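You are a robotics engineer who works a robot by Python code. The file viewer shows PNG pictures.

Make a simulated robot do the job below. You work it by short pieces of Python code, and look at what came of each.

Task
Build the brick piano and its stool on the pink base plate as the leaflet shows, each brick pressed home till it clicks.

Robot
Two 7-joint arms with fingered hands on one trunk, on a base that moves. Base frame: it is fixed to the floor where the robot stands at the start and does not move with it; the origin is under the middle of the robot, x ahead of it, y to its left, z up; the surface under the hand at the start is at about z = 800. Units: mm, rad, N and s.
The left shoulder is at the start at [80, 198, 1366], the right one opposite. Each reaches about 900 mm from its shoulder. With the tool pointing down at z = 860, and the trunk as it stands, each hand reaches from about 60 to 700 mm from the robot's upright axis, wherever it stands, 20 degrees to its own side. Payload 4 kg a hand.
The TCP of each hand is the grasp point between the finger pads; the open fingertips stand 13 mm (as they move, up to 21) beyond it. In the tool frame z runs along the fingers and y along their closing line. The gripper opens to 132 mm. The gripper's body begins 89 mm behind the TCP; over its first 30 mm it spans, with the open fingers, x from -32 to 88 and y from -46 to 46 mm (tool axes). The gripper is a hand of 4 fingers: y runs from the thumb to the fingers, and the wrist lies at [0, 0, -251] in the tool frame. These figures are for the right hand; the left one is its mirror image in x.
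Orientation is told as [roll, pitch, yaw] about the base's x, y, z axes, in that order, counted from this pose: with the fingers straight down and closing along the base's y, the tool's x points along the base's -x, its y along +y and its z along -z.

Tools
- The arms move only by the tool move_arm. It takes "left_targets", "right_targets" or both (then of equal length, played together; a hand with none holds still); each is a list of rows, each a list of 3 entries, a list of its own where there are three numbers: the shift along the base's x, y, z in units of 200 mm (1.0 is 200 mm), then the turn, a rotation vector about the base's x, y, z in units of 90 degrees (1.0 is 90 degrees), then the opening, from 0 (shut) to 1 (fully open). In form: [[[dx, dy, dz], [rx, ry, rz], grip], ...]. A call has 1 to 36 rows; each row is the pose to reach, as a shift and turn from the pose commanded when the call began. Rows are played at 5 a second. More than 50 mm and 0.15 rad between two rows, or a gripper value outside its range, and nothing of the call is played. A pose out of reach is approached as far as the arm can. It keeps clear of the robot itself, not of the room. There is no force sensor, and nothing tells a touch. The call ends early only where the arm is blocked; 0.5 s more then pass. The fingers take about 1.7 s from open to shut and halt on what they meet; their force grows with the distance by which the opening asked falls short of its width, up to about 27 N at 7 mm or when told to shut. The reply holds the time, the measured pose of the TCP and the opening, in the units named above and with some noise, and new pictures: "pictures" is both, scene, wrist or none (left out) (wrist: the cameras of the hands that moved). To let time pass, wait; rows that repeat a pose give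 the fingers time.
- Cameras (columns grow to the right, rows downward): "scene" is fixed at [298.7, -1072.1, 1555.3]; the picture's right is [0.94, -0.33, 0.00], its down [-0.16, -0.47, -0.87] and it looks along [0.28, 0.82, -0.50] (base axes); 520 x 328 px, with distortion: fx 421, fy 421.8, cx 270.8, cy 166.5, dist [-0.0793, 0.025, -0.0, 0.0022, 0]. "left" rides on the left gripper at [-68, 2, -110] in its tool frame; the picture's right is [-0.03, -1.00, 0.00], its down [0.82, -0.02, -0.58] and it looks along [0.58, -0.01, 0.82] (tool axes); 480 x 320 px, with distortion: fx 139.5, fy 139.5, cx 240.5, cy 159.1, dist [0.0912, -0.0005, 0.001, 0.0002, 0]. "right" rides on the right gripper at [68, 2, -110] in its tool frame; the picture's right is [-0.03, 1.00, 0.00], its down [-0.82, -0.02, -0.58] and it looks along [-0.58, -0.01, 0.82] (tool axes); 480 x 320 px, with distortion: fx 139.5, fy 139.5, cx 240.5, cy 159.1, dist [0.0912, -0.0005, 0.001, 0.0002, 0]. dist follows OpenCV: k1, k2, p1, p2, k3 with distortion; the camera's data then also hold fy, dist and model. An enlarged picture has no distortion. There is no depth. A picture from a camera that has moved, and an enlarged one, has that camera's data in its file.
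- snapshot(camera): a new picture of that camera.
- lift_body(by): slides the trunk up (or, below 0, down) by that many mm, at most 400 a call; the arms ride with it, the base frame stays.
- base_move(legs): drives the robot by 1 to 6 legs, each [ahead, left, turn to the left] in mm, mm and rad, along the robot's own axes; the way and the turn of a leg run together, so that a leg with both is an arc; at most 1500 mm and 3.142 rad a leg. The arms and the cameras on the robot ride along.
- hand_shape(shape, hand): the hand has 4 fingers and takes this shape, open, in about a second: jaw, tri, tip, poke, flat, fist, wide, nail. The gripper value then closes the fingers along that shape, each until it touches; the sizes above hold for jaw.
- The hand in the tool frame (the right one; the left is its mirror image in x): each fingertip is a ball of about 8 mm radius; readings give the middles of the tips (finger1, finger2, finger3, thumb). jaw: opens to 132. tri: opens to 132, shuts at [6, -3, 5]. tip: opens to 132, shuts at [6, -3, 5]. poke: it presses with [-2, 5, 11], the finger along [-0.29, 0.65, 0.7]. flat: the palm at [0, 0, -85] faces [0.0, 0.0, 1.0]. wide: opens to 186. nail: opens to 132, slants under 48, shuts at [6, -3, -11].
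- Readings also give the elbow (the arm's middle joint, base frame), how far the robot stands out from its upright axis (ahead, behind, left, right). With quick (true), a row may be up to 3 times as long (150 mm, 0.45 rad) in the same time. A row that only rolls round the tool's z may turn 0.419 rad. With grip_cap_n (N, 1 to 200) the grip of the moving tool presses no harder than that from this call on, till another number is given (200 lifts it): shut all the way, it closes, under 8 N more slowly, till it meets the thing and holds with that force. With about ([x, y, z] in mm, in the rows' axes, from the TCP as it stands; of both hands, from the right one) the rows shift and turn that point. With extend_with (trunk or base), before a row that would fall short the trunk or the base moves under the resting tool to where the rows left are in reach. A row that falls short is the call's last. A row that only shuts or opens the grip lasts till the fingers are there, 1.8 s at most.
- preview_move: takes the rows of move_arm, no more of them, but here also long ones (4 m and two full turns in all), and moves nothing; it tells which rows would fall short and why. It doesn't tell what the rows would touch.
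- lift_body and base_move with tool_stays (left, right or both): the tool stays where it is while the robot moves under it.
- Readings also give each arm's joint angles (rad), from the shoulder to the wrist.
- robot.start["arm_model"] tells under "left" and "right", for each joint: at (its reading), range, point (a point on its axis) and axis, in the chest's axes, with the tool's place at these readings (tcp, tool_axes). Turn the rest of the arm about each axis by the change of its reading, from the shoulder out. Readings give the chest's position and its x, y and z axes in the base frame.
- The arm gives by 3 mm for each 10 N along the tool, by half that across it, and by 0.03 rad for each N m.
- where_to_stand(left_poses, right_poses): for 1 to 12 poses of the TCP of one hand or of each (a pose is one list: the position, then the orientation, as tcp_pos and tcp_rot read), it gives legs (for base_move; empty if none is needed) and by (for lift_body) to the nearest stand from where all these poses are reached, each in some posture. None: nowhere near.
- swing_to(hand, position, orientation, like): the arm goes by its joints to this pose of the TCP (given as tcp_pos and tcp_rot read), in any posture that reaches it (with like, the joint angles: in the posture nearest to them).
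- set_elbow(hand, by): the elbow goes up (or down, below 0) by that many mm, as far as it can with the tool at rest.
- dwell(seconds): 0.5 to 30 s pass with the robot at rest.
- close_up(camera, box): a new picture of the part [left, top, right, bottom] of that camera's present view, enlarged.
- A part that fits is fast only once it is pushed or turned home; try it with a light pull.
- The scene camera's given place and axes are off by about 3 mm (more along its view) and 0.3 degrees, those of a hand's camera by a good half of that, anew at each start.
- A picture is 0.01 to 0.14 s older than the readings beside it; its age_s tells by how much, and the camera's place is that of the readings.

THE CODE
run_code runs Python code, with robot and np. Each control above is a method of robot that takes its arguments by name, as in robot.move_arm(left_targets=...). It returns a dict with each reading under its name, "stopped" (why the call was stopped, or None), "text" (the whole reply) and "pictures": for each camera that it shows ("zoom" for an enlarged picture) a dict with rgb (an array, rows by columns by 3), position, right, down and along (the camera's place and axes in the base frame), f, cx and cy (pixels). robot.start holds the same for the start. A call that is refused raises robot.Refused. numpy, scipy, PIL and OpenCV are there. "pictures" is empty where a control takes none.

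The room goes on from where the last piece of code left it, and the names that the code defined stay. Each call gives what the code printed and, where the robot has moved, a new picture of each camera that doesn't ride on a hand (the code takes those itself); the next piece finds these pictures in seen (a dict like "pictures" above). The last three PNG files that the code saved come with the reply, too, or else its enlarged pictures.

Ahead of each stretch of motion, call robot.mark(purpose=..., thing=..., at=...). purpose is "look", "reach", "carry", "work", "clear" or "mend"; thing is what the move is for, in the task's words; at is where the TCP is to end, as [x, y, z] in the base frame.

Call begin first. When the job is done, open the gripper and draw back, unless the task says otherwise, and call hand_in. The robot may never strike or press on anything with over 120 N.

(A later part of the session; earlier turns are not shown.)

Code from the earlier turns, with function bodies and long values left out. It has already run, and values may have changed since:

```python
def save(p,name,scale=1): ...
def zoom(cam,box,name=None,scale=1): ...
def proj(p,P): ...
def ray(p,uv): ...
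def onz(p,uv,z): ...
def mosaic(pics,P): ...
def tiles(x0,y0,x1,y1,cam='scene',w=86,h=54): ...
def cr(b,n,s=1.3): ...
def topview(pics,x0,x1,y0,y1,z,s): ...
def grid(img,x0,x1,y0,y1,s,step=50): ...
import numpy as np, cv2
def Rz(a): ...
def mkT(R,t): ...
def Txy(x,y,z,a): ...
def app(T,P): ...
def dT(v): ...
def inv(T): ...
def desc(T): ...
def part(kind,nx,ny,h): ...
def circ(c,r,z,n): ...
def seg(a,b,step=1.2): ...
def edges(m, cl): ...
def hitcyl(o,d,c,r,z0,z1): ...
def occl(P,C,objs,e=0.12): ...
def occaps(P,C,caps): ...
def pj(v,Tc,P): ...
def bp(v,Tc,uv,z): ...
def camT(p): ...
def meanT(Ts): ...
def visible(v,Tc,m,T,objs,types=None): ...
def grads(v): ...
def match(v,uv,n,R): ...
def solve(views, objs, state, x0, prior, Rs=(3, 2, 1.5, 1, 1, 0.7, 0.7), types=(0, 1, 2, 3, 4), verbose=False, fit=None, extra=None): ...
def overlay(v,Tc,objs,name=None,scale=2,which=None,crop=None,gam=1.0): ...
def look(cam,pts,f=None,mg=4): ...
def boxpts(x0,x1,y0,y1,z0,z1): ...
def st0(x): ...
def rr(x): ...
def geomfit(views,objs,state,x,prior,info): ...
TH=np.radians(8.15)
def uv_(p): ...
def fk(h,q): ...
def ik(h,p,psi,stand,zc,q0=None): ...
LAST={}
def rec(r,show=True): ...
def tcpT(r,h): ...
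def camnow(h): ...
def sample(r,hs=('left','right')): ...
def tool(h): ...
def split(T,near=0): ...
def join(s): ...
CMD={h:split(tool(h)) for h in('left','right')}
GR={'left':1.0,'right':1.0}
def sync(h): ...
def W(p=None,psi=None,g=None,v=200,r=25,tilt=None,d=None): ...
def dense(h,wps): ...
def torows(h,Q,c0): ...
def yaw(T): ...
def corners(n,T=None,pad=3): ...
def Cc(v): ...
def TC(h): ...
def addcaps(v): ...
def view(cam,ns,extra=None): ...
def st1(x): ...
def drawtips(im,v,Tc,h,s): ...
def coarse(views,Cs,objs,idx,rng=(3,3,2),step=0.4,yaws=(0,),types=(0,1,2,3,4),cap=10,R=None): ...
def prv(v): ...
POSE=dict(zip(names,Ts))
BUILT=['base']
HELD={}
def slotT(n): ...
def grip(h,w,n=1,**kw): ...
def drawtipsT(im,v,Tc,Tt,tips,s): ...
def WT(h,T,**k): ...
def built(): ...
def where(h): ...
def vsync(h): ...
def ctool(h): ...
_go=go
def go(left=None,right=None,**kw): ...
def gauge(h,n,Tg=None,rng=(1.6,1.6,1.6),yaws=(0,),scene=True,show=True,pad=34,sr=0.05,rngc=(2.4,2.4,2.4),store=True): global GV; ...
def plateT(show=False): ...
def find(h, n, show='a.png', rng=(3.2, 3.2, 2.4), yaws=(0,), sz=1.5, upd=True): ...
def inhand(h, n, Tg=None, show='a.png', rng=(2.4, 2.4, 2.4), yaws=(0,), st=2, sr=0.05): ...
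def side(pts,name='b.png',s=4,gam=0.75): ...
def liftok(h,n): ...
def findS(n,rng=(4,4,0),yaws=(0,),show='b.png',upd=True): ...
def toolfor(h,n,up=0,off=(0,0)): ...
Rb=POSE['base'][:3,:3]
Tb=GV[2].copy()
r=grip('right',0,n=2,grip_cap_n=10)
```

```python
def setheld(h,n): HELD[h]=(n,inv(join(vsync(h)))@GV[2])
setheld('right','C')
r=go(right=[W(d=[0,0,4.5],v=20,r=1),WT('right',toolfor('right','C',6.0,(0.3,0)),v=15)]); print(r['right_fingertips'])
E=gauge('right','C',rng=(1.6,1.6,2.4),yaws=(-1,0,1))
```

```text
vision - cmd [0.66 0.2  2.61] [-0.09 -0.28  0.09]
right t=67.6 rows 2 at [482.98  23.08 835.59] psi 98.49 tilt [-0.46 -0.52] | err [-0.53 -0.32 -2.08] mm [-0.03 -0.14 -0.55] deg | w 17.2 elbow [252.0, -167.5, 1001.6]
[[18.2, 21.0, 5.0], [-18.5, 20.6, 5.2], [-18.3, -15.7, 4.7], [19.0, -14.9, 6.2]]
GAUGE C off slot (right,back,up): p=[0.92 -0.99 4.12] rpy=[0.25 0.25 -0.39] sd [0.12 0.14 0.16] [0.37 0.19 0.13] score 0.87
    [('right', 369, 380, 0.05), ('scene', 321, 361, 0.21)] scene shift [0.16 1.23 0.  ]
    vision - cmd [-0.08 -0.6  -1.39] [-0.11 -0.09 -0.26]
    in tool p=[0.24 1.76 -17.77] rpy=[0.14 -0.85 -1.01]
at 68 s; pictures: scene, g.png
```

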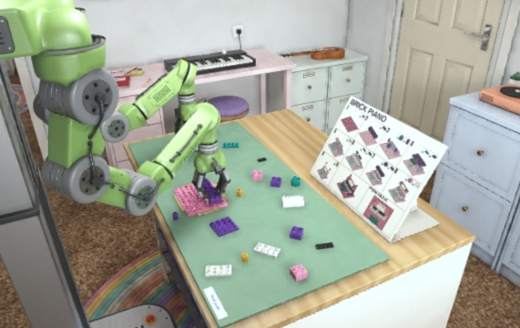

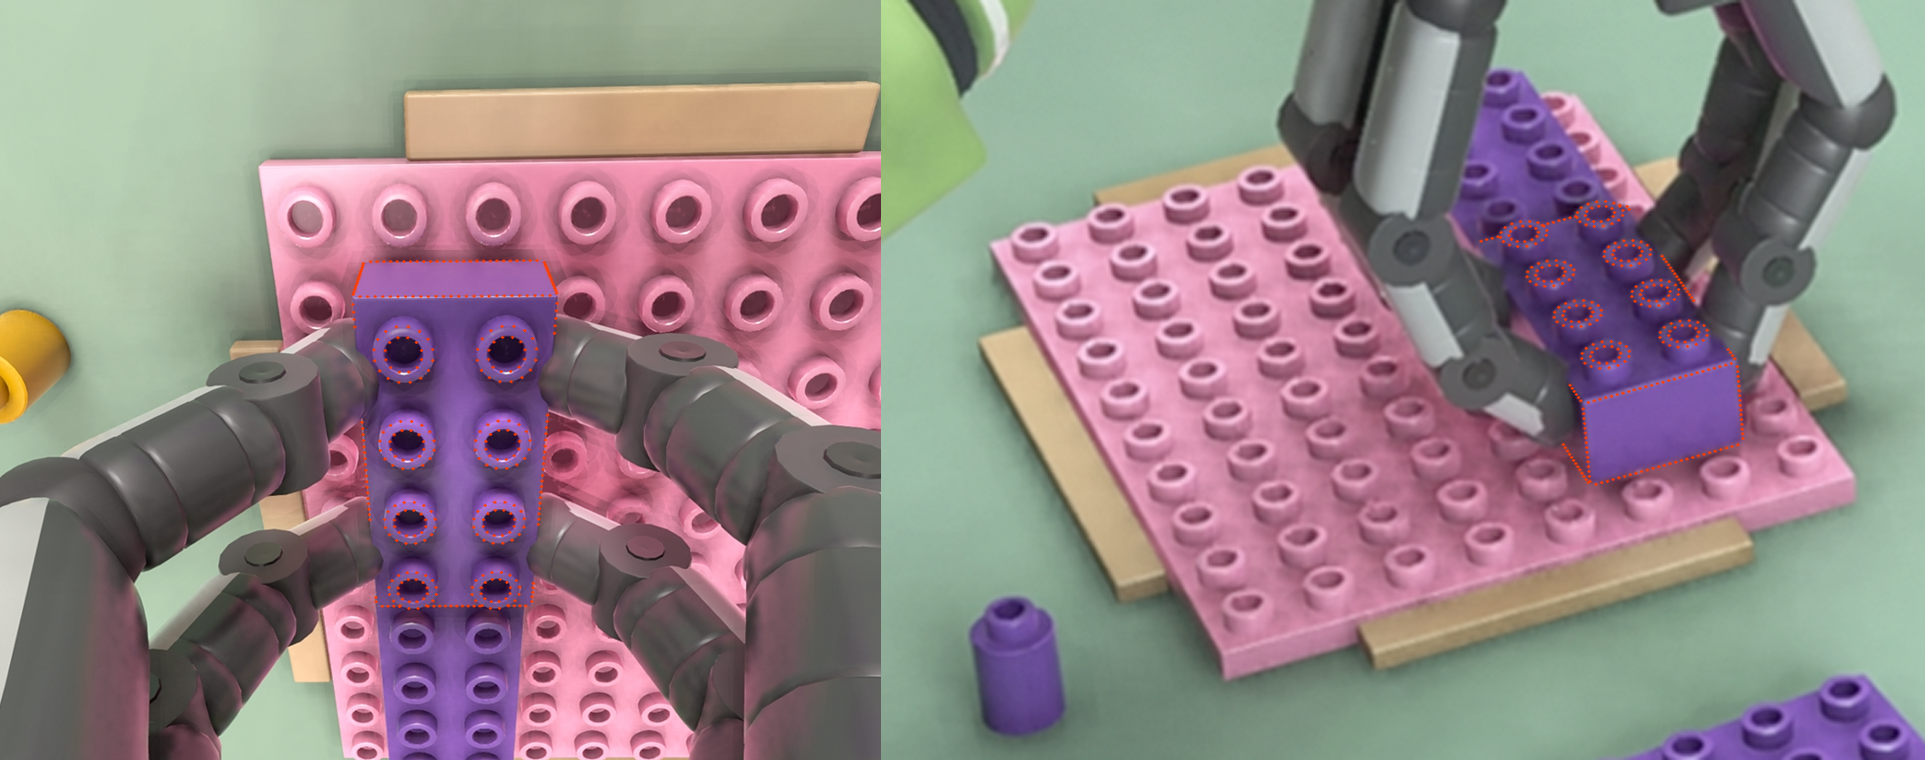

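```python
robot.mark(purpose='work',thing='purple 2x4 brick',at=toolfor('right','C',0)[:3,3].tolist())
r=go(right=[WT('right',toolfor('right','C',4.3,(0,0)),v=15,r=0),WT('right',toolfor('right','C',1.0,(0,0)),v=15)]); print(r['right_fingertips'])
E=gauge('right','C',Tg=slotT('C')@Txy(0,0,2.4,0),rng=(1.6,1.6,2.4),yaws=(-1,0,1),store=False)
```

```text
right t=68.3 rows 2 at [486.23  25.85 837.22] psi 98.96 tilt [-0.49 -0.73] | err [1.9  1.89 4.06] mm [ 0.33 -0.48 -0.22] deg | w 18.2 elbow [254.2, -165.8, 1003.2]
[[18.2, 21.0, 5.0], [-18.5, 20.6, 5.2], [-18.2, -16.1, 4.4], [19.3, -16.0, 6.3]]
GAUGE C off slot (right,back,up): p=[-0.17 0.01 2.48] rpy=[0.54 -0.80 0.01] sd [0.12 0.14 0.16] [0.37 0.2  0.14] score 0.83
    [('right', 361, 376, 0.05), ('scene', 319, 360, 0.2)] scene shift [-0.81  0.44 -0.  ]
    vision - cmd [-0.16  0.34  3.77] [ 0.3  -0.33 -0.38]
    in tool p=[-0.01 1.78 -20.05] rpy=[-0.03 0.20 -0.60]
at 69 s; pictures: scene, g.png
```

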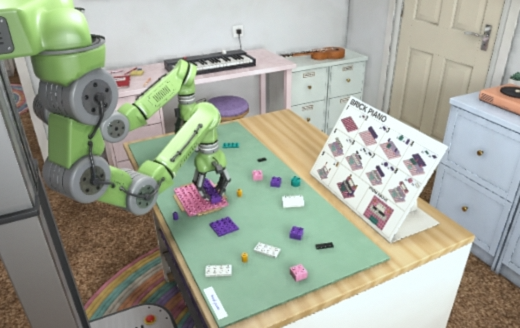

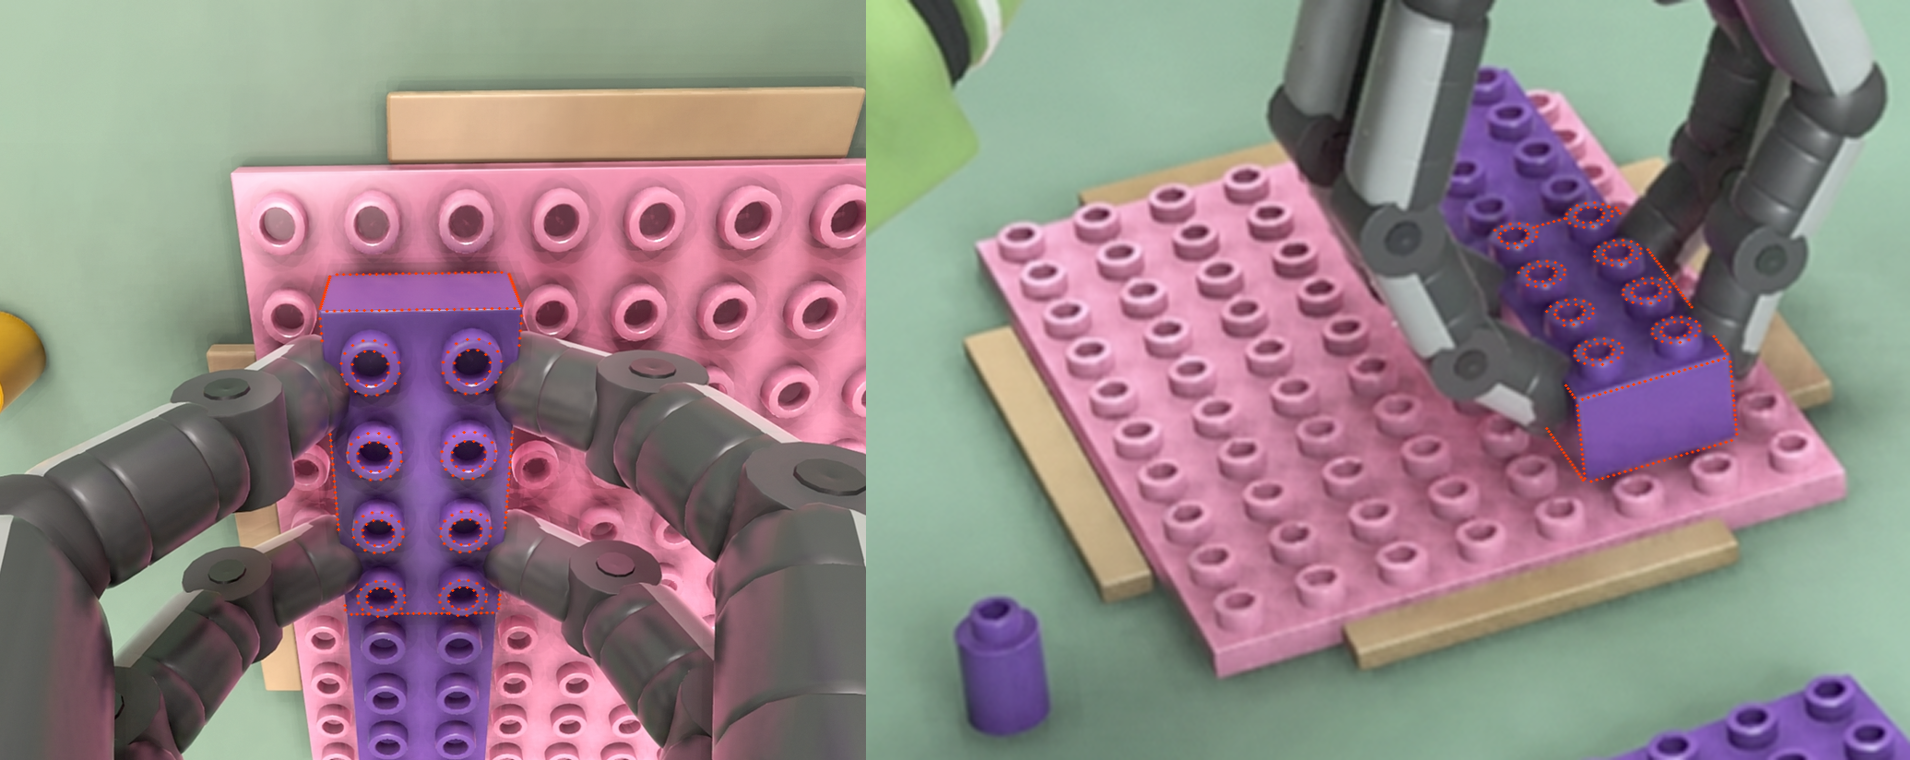

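```python
def radial(h):
    sh=np.array(LAST['chest position'])[:2]+Rz(TH)[:2,:2]@[77,197.5 if h=='left' else -197.5]; d=CMD[h][:2]-sh; return np.r_[d/np.linalg.norm(d),0]
r=go(right=[W(d=np.array([0,0,-6.5])-3*radial('right'),v=15)]); print(r['right_fingertips'])
E=gauge('right','C',Tg=slotT('C')@Txy(0,0,1.2,0),rng=(0.8,0.8,1.6),store=False)
```

```text
right t=69.4 rows 3 at [482.63  24.86 831.55] psi 98.87 tilt [-0.39 -0.63] | err [0.61 2.8  4.9 ] mm [ 0.43 -0.37 -0.3 ] deg | w 18.5 elbow [252.1, -167.3, 999.9]
[[18.2, 21.0, 5.0], [-18.0, 18.7, 4.6], [-18.2, -16.1, 4.4], [19.3, -16.0, 6.3]]
GAUGE C off slot (right,back,up): p=[-0.17 -0.09 0.46] rpy=[0.18 -0.82 -0.19] sd [0.13 0.14 0.16] [0.37 0.2  0.13] score 0.82
    [('right', 368, 382, 0.06), ('scene', 315, 362, 0.2)] scene shift [ 0.38  0.8  -0.  ]
    vision - cmd [1.43 1.87 4.41] [ 0.42 -0.32 -0.22]
    in tool p=[0.17 1.07 -16.21] rpy=[0.33 0.33 -0.97]
at 70 s; pictures: scene, g.png
```

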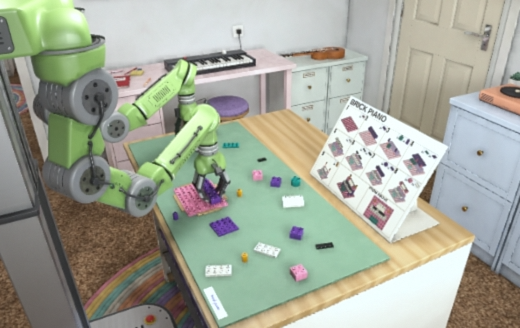

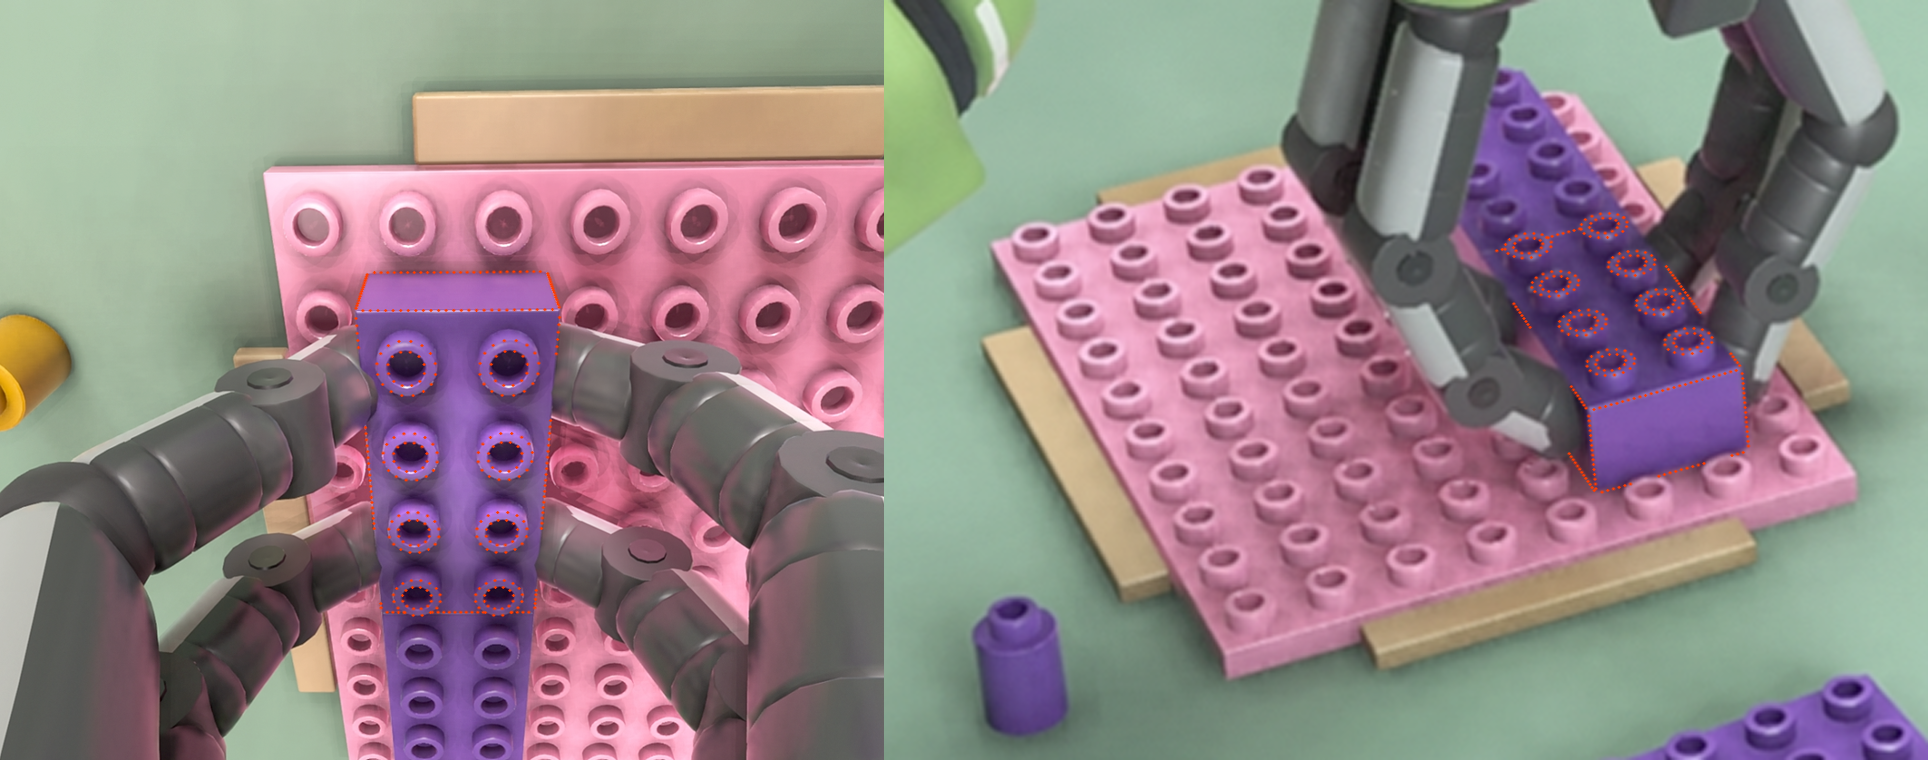

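```python
HELD.pop('right',None)
pS=slotT('C')[:3,3]
r=go(right=[W(pS+[0,0,16.5],tilt=(0,0),psi=yaw(slotT('C')),v=20,r=0)]); r=grip('right',42)
E=gauge('right','C',rng=(0.8,0.8,1.6))
```

```text
right t=70.4 rows 2 at [482.85  24.54 832.91] psi 98.09 tilt [ 0.12 -0.21] | err [0.21 0.87 2.03] mm [ 0.12 -0.21 -0.08] deg | w 18.5 elbow [254.7, -166.4, 998.0]
right t=71.5 width 42.2 tips [[18.9, 29.8, 4.8], [-17.7, 30.1, 5.0], [-17.4, -29.7, 5.3], [18.4, -28.9, 5.9]] off [ 0.29  1.53 -0.41]
GAUGE C off slot (right,back,up): p=[-0.11 -0.01 0.59] rpy=[-0.55 -1.08 -0.02] sd [0.13 0.12 0.15] [0.33 0.2  0.11] score 0.81
    [('right', 417, 430, 0.07), ('scene', 395, 453, 0.2)] scene shift [ 0.69  0.69 -0.  ]
    vision - cmd [ 0.53 -0.11 -0.16] [-0.01 -0.09  0.26]
    in tool p=[0.30 0.54 -15.75] rpy=[0.64 1.06 -0.28]
at 72 s; pictures: scene, g.png
```

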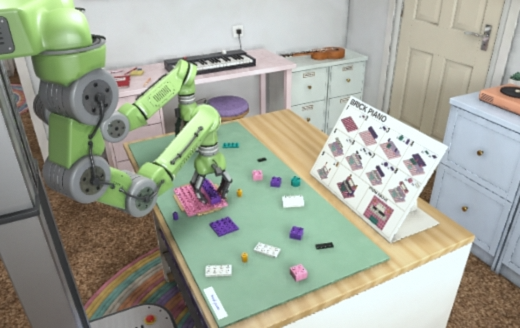

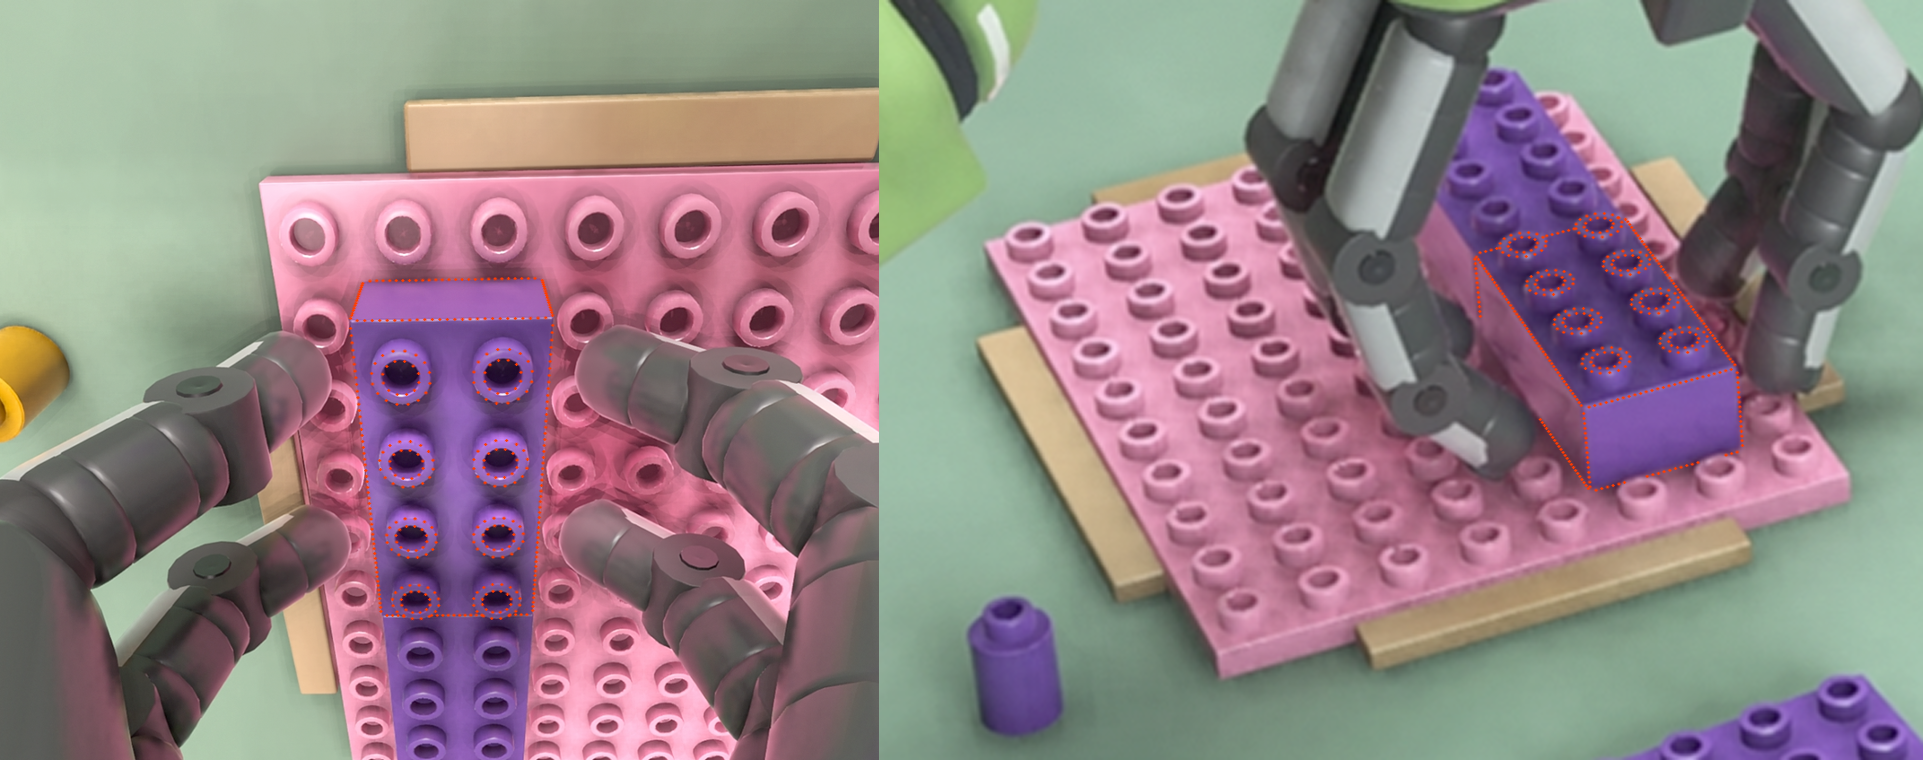

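```python
def press_wps(h,p,depth,k=0.35):
    return [W(np.array(p)+[0,0,-depth]-k*depth*radial(h),v=25)]
top=pS+[0,0,36.3]
r=go(right=[W(top+[0,0,3],v=60,r=0),W(g=4,r=0),W(top,v=25,r=0)]+press_wps('right',top+Rb@[1.5,0,0],13)); print(r['right_fingertips'])
E=gauge('right','C',rng=(0.8,0.8,1.2),store=False)
```

```text
right t=75.0 rows 8 at [480.9   22.4  849.57] psi 98.34 tilt [ 0.22 -0.7 ] | err [ 1.56  3.12 11.89] mm [ 0.23 -0.61 -0.09] deg | w 5.8 elbow [252.7, -170.5, 1005.6]
[[18.4, 5.6, 1.8], [-18.0, 6.1, 2.8], [-18.2, -5.4, 3.1], [18.4, -5.5, 2.5]]
GAUGE C off slot (right,back,up): p=[0.01 -0.09 -0.14] rpy=[-0.26 -0.86 -0.03] sd [0.16 0.2  0.29] [0.56 0.39 0.22] score 0.80
    [('right', 167, 187, 0.06), ('scene', 175, 223, 0.17)] scene shift [0.72 0.73 0.  ]
    vision - cmd [ 1.81  2.32 11.86] [ 0.11 -0.67  0.11]
    in tool p=[1.81 -1.21 -35.32] rpy=[1.03 0.85 -0.40]
at 75 s; pictures: scene, g.png
```

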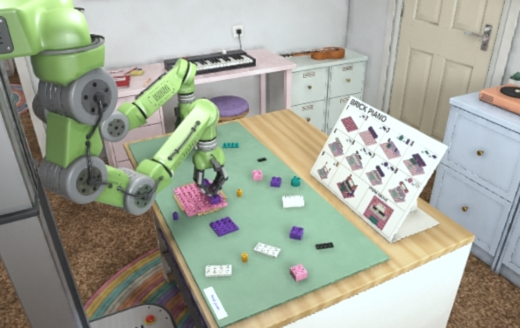

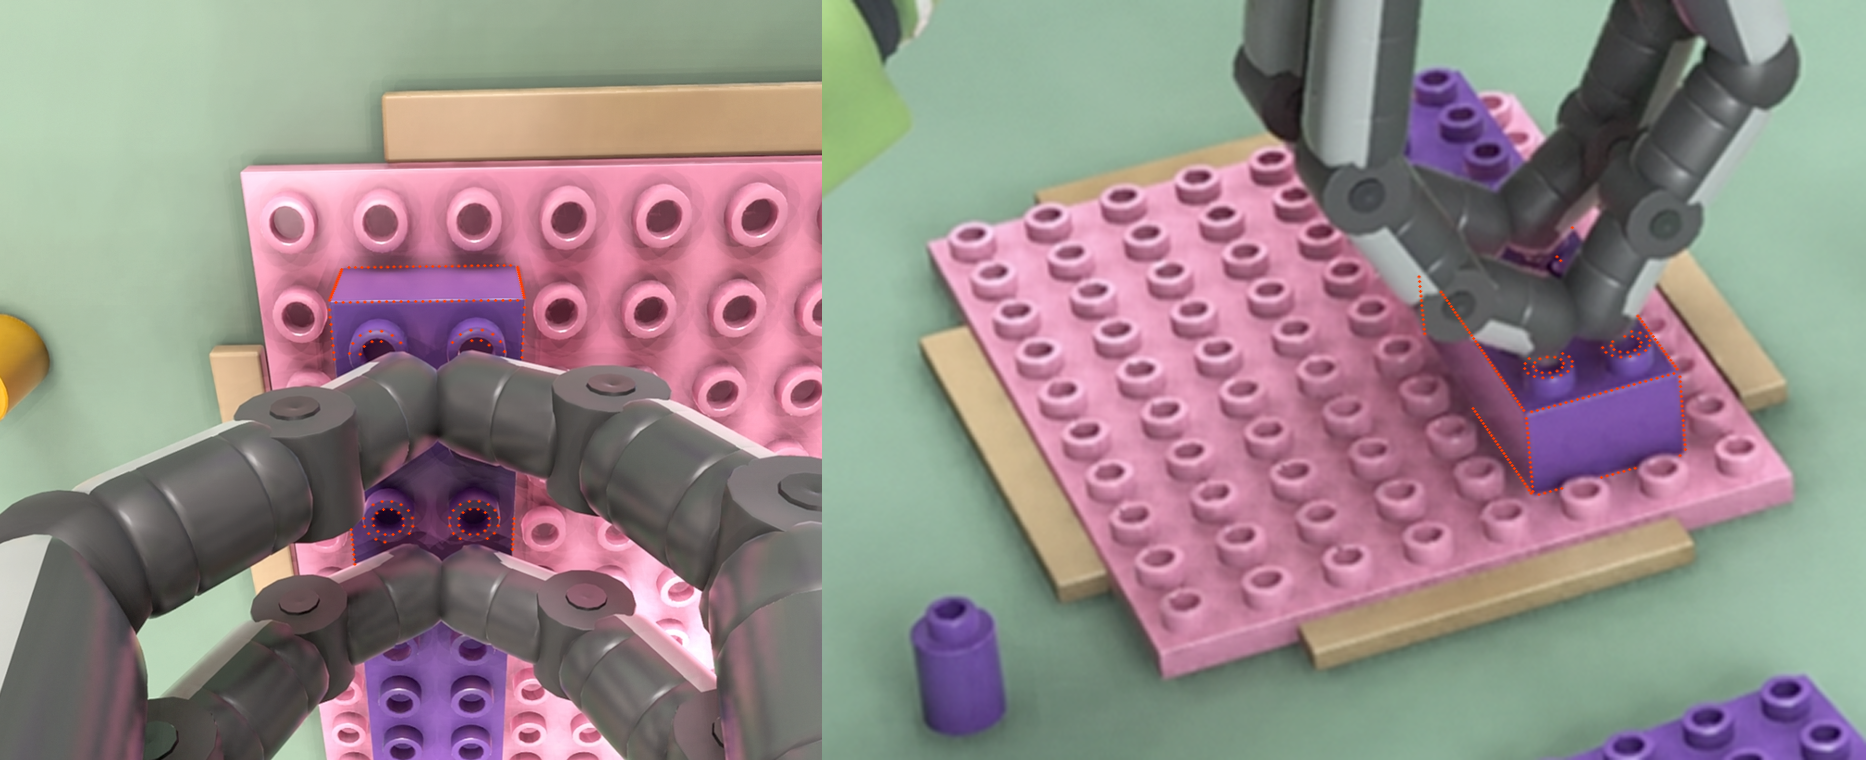

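```python
robot.mark(purpose='clear',thing='purple 2x4 brick',at=(top+[0,0,18]).tolist())
r=go(right=[W(top+[0,0,3],v=50,r=2),W(top+[6,0,18],g=46,v=80)])
E=gauge('right','C',rng=(0.8,0.8,1.2))
```

```text
right t=76.5 rows 5 at [488.3   26.4  869.54] psi 98.20 tilt [ 0.05 -0.14] | err [-0.34  2.73  0.86] mm [ 0.06 -0.05 -0.24] deg | w 45.0 elbow [257.5, -161.3, 1020.1]
GAUGE C off slot (right,back,up): p=[-0.08 -0.08 -0.09] rpy=[-0.20 -0.00 -0.04] sd [0.15 0.15 0.19] [0.43 0.27 0.14] score 0.83
    [('right', 404, 428, 0.06), ('scene', 359, 416, 0.16)] scene shift [0.72 0.72 0.  ]
    vision - cmd [0.8  0.8  0.55] [ 0.04  0.03 -0.03]
    in tool p=[0.26 6.99 -54.93] rpy=[0.26 0.03 -0.28]
at 76 s; pictures: scene, g.png
```

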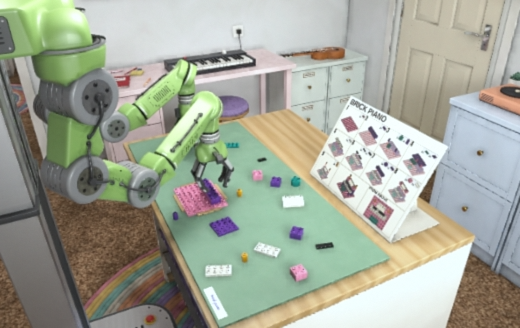

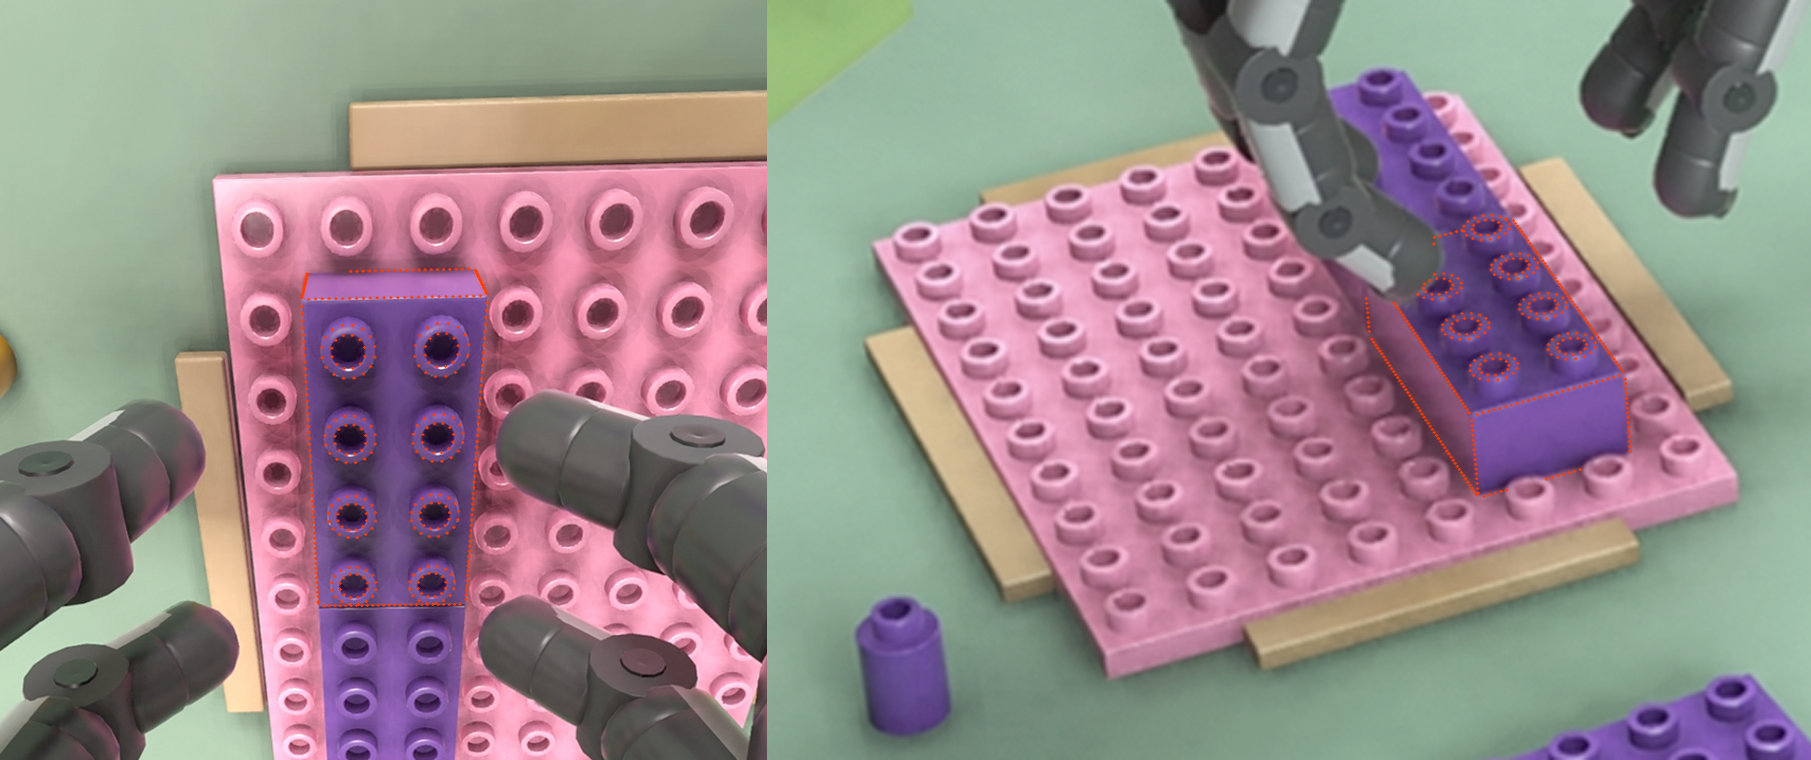

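```python
BUILT.append('C')
pR=POSE['rnd'][:3,3]; psiR=yaw(POSE['rnd'])
def pinch(h,p,psi,x=18): 
    return np.asarray(p)+(x if h=='right' else -x)*np.array([np.cos(np.radians(psi)),np.sin(np.radians(psi)),0])
for ps in (psiR,psiR+90,psiR+180):
    print(round(ps)); go(right=[W(pinch('right',pR+[0,0,50],ps),psi=ps),W(d=[0,0,-38])],preview=True)
```

```text
34
right hand would fall short: row 9, 10, 11 (row 9: the arm is stretched; short by 9.0 mm and 0.035 rad; the last pose is in reach with the trunk moved by -100.0 mm; with extend_with the robot looks for a place from which the rows are in reach)
right fingertips at the last pose, as now bent (base frame): [[744.0, 50.0, 815.0], [774.0, 70.0, 815.0], [807.0, 20.0, 816.0], [778.0, -1.0, 816.0]] 11
124
every row is in reach
right fingertips at the last pose, as now bent (base frame): [[736.0, 8.0, 815.0], [716.0, 38.0, 815.0], [766.0, 72.0, 816.0], [787.0, 42.0, 816.0]] 10
214
every row is in reach
right fingertips at the last pose, as now bent (base frame): [[777.0, 0.0, 815.0], [747.0, -20.0, 815.0], [714.0, 30.0, 816.0], [744.0, 51.0, 816.0]] 17
at 76 s; pictures: scene
```

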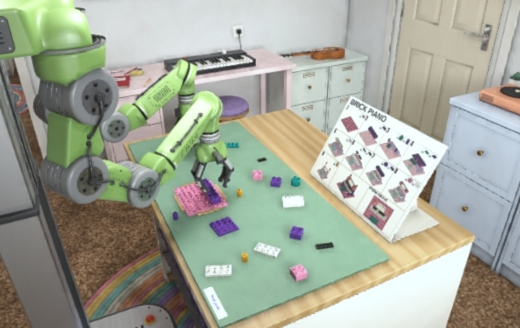

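```python
ps=psiR+90; hov=pinch('right',pR+[0,0,58],ps)
robot.mark(purpose='reach',thing='teal round brick',at=pinch('right',pR+[0,0,10],ps).tolist())
r=rec(robot.hand_shape(shape='nail',hand='right')); GR['right']=1.0; print(r['right_fingertips'],r['right_width'])
r=go(right=[W(hov,psi=ps,g=43,tilt=(0,0))]); print(r['right_fingertips'])
TR=find('right','rnd')
side(boxpts(-70,70,-70,70,-60,60)+hov,s=3);
```

```text
[[17.9, 73.1, 4.0], [-18.1, 72.6, 6.0], [-18.6, -73.1, 6.1], [17.6, -73.1, 6.3]] 124.6
right t=80.5 rows 9 at [752.35  40.63 865.74] psi 123.91 tilt [-0.   -0.09] | err [-0.55  0.85 -0.24] mm [-0.   -0.09  0.06] deg | w 41.9 elbow [468.8, -87.5, 1143.2]
[[17.5, 28.9, -11.3], [-17.9, 29.1, -10.5], [-17.9, -29.0, -11.4], [17.6, -29.9, -11.0]]
 view 0 obj 0 n 252 / 256 med 0.27 px (0.05 mm)
found rnd p=[763.03 25.68 807.92] rpy=[0.00 0.00 33.56] vs map [ 0.1   0.84 -0.07] cmd-rep [ 0.55 -0.85  0.24] sd [0.09 0.14 0.47 0.01] score 0.94
at 81 s; pictures: scene, a.png, b.png
```

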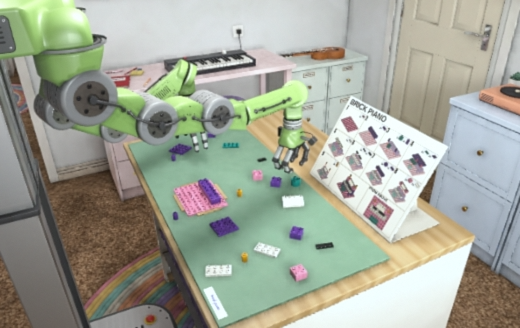

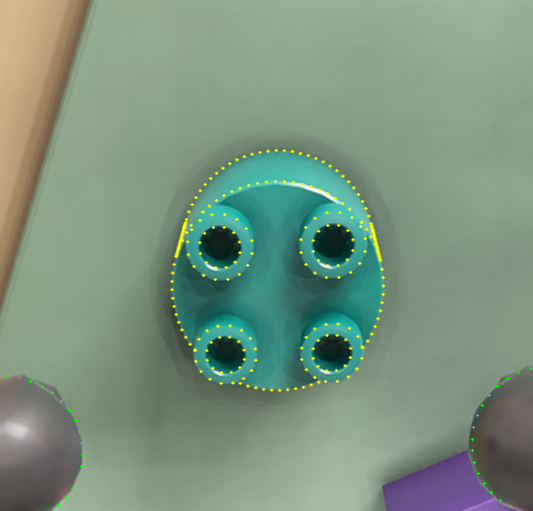

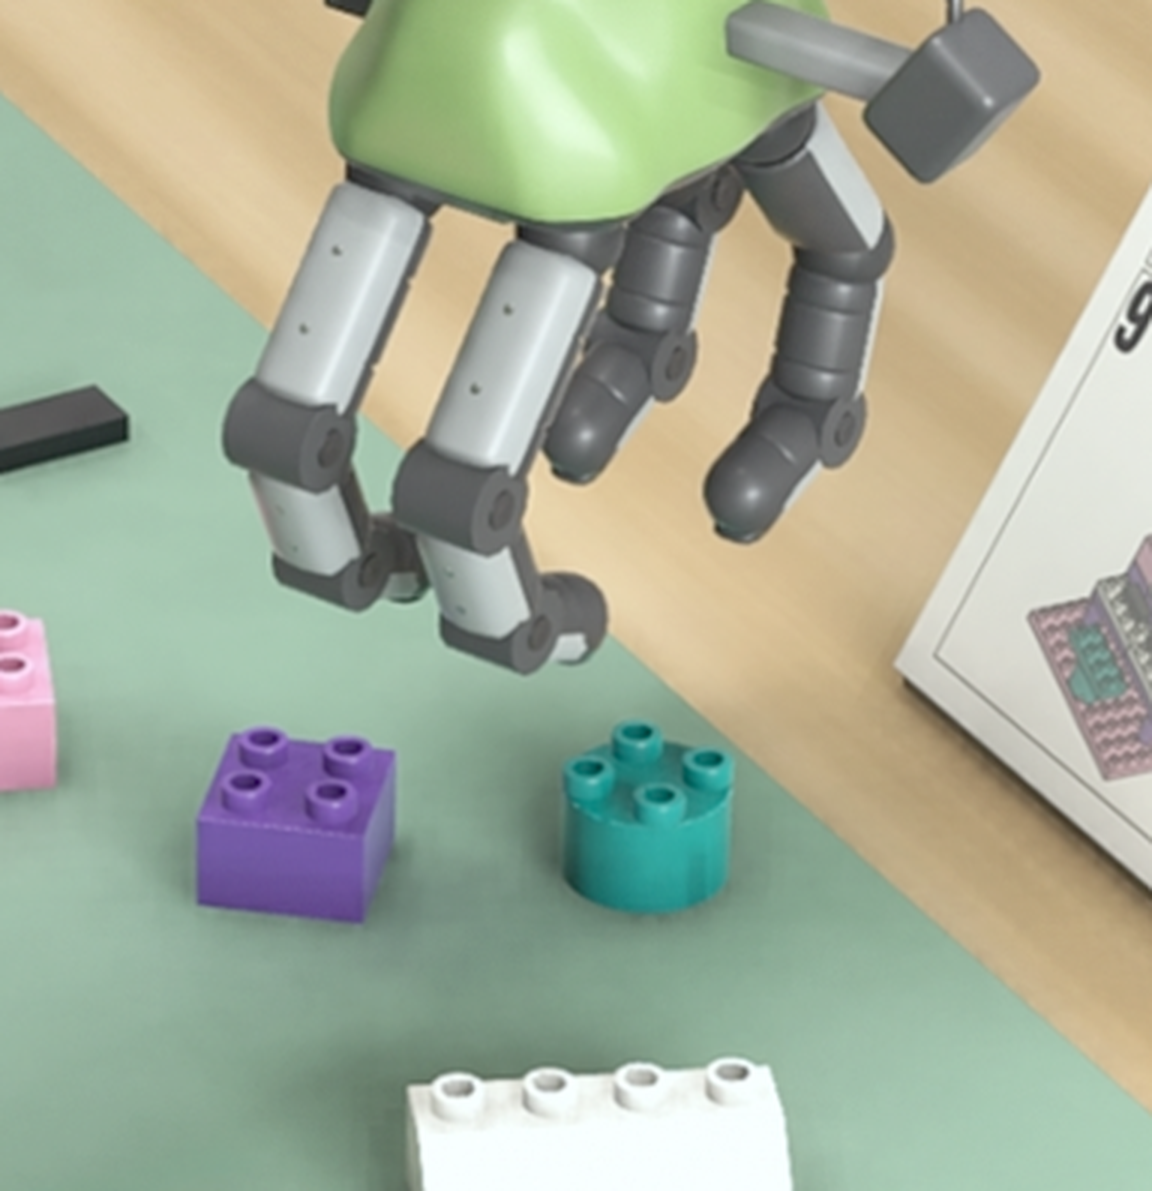

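```python
pg=TR[:3,3]+[0,0,1.5]
go(right=[W(pg+[0,0,30],g=33,r=12),W(pg,v=60)],preview=True)
r=go(right=[W(pg+[0,0,30],g=33,r=12),W(pg,v=60)]); print(r['right_fingertips'])
T=inhand('right','rnd',TR,sr=0.01)
```

```text
right hand would fall short: row 5 (row 5: the arm is stretched; short by 8.0 mm and 0.0 rad; the last pose is in reach with the trunk moved by -50.0 mm; with extend_with the robot looks for a place from which the rows are in reach)
right fingertips at the last pose, as now bent (base frame): [[747.0, -5.0, 821.0], [727.0, 25.0, 821.0], [775.0, 57.0, 821.0], [796.0, 28.0, 821.0]] 5
right t=82.1 rows 5 at [761.55  26.71 819.44] psi 123.89 tilt [ 0.08 -0.07] | err [-1.48  1.03 10.02] mm [ 0.08 -0.03  0.01] deg | w 32.5 elbow [485.5, -93.1, 1159.2]
[[17.2, 25.5, -11.7], [-18.4, 24.1, -11.1], [-17.8, -24.2, -10.7], [18.0, -24.7, -11.2]]
 view 0 obj 0 n 185 / 256 med 0.73 px (0.12 mm)
held rnd in tool p=[-1.67 -0.63 -7.15] rpy=[0.15 -0.00 -89.76] sd [0.09 0.23 0.43] [0.4  0.33 0.74] score 0.42
at 82 s; pictures: scene, a.png
```

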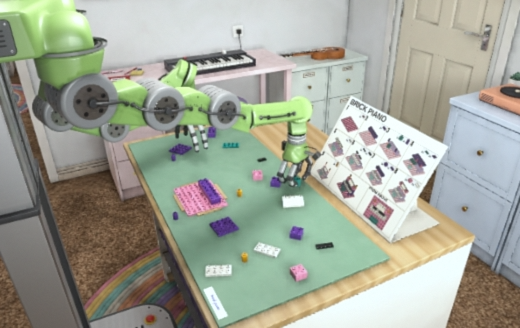

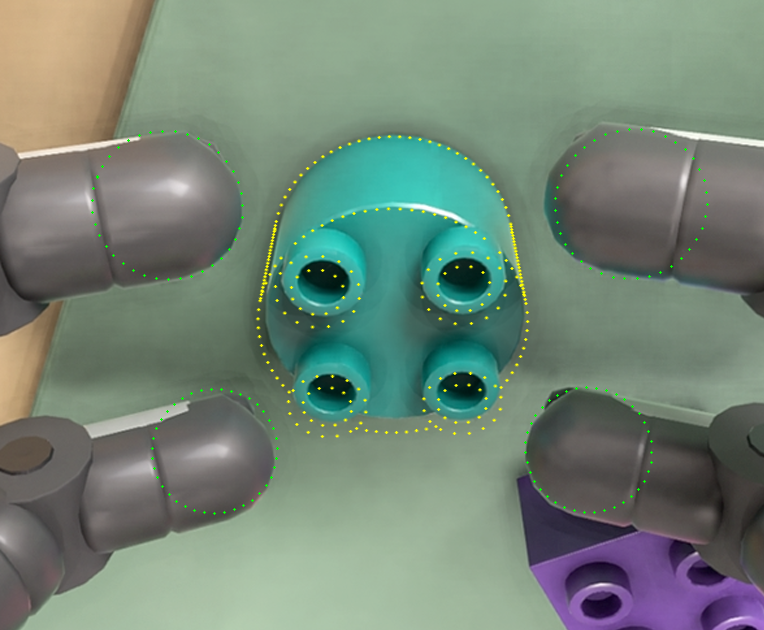

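```python
print([l for l in LAST['text'].split('\n') if 'reach' in l or 'trunk' in l or 'short' in l])
HELD.pop('right',None)
def check(left=None,right=None):
    pl={h:dense(h,w) for h,w in(('left',left),('right',right)) if w}; Q={}
    for h,(pts,t) in pl.items():
        tt=np.linspace(0,t[-1],25)[1:]; Q[h]=np.stack([np.interp(tt,t,pts[:,k]) for k in range(7)],1)
    tx=robot.preview_move(**{h+'_targets':torows(h,Q[h],CMD[h]) for h in Q})['text']
    return ('fall short' not in tx),tx
def go(left=None,right=None,force=False,**kw):
    kw.setdefault('free',False)
    if not kw.get('preview') and not force:
        ok,tx=check(left,right)
        if not ok: raise RuntimeError(tx)
    return _go(left,right,**kw)
r=rec(robot.lift_body(by=-30,tool_stays='both')); print([l for l in r['text'].split('\n') if 'reach' in l or 'trunk' in l or 'tcp_pos' in l or 'clock' in l])
sync('right'); TR=find('right','rnd',rng=(2.4,2.4,2.4))
print(check(right=[W(TR[:3,3]+[0,0,1.5],v=40)]))
```

```text
['right hand out of reach, approached as far as the arm can: row 4 (row 4: the arm is stretched; short by 4.0 mm and 0.0 rad)', 'trunk travel left (down, up): [-684.0, 156.0]']
['clock: 83.1', 'left_tcp_pos: [471.2, 336.2, 876.5]', 'right_tcp_pos: [759.5, 26.7, 820.8]', 'trunk travel left (down, up): [-654.0, 186.0]']
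 view 0 obj 0 n 249 / 256 med 0.41 px (0.07 mm)
found rnd p=[760.71 26.89 808.28] rpy=[0.00 0.00 33.54] vs map [-2.21  2.06  0.29] cmd-rep [0. 0. 0.] sd [0.11 0.16 0.29 0.01] score 0.88
(True, 'every row is in reach\nright fingertips at the last pose, as now bent (base frame): [[750.0, -3.0, 821.0], [731.0, 27.0, 821.0], [771.0, 54.0, 821.0], [791.0, 24.0, 821.0]]')
at 83 s; pictures: scene, a.png
```

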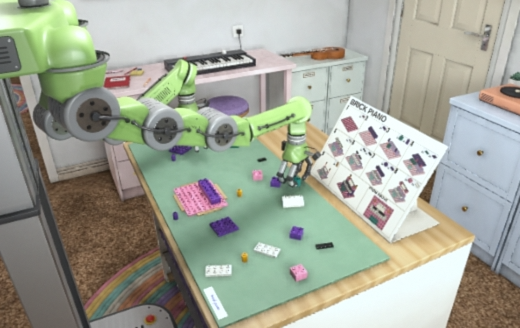

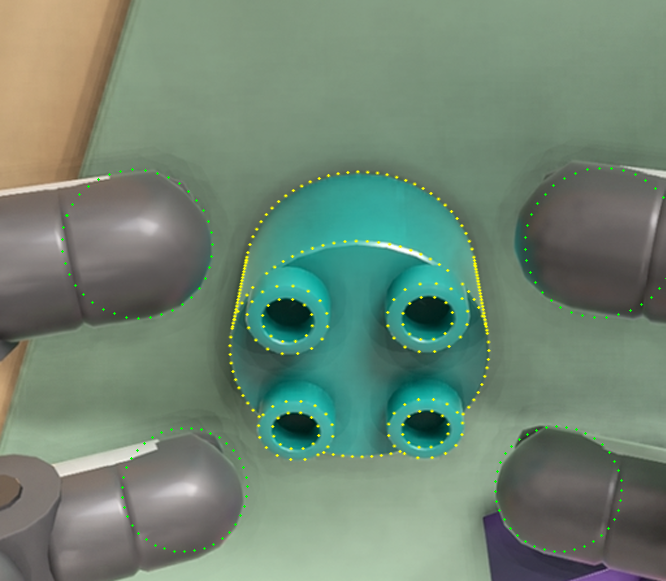

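```python
r=go(right=[W(TR[:3,3]+[0,0,1.5],v=40,g=26)]); print(r['right_fingertips'])
r=grip('right',7,n=2,grip_cap_n=6)
T=inhand('right','rnd',TR,sr=0.03,rng=(2,2,4)); side(corners('rnd',pad=40),s=4);
```

```text
right t=83.9 rows 2 at [761.56  26.38 808.42] psi 123.72 tilt [0.01 0.01] | err [ 0.84 -0.51 -1.36] mm [-0.12  0.12 -0.08] deg | w 27.5 elbow [479.4, -95.4, 1111.5]
[[18.0, 21.2, -11.9], [-18.5, 20.8, -11.7], [-18.2, -21.2, -12.2], [18.5, -20.9, -11.3]]
right t=85.6 width 5.5 tips [[17.5, 9.4, -11.8], [-17.9, 7.5, -11.5], [-17.6, -8.1, -13.1], [19.0, -10.1, -12.7]] off [ 0.9  -0.51 -1.38]
 view 0 obj 0 n 122 / 123 med 0.26 px (0.04 mm)
held rnd in tool p=[0.81 -2.64 -0.06] rpy=[0.83 0.32 -88.52] sd [0.24 0.55 0.46] [0.68 0.65 0.44] score 0.81
at 86 s; pictures: scene, a.png, b.png
```

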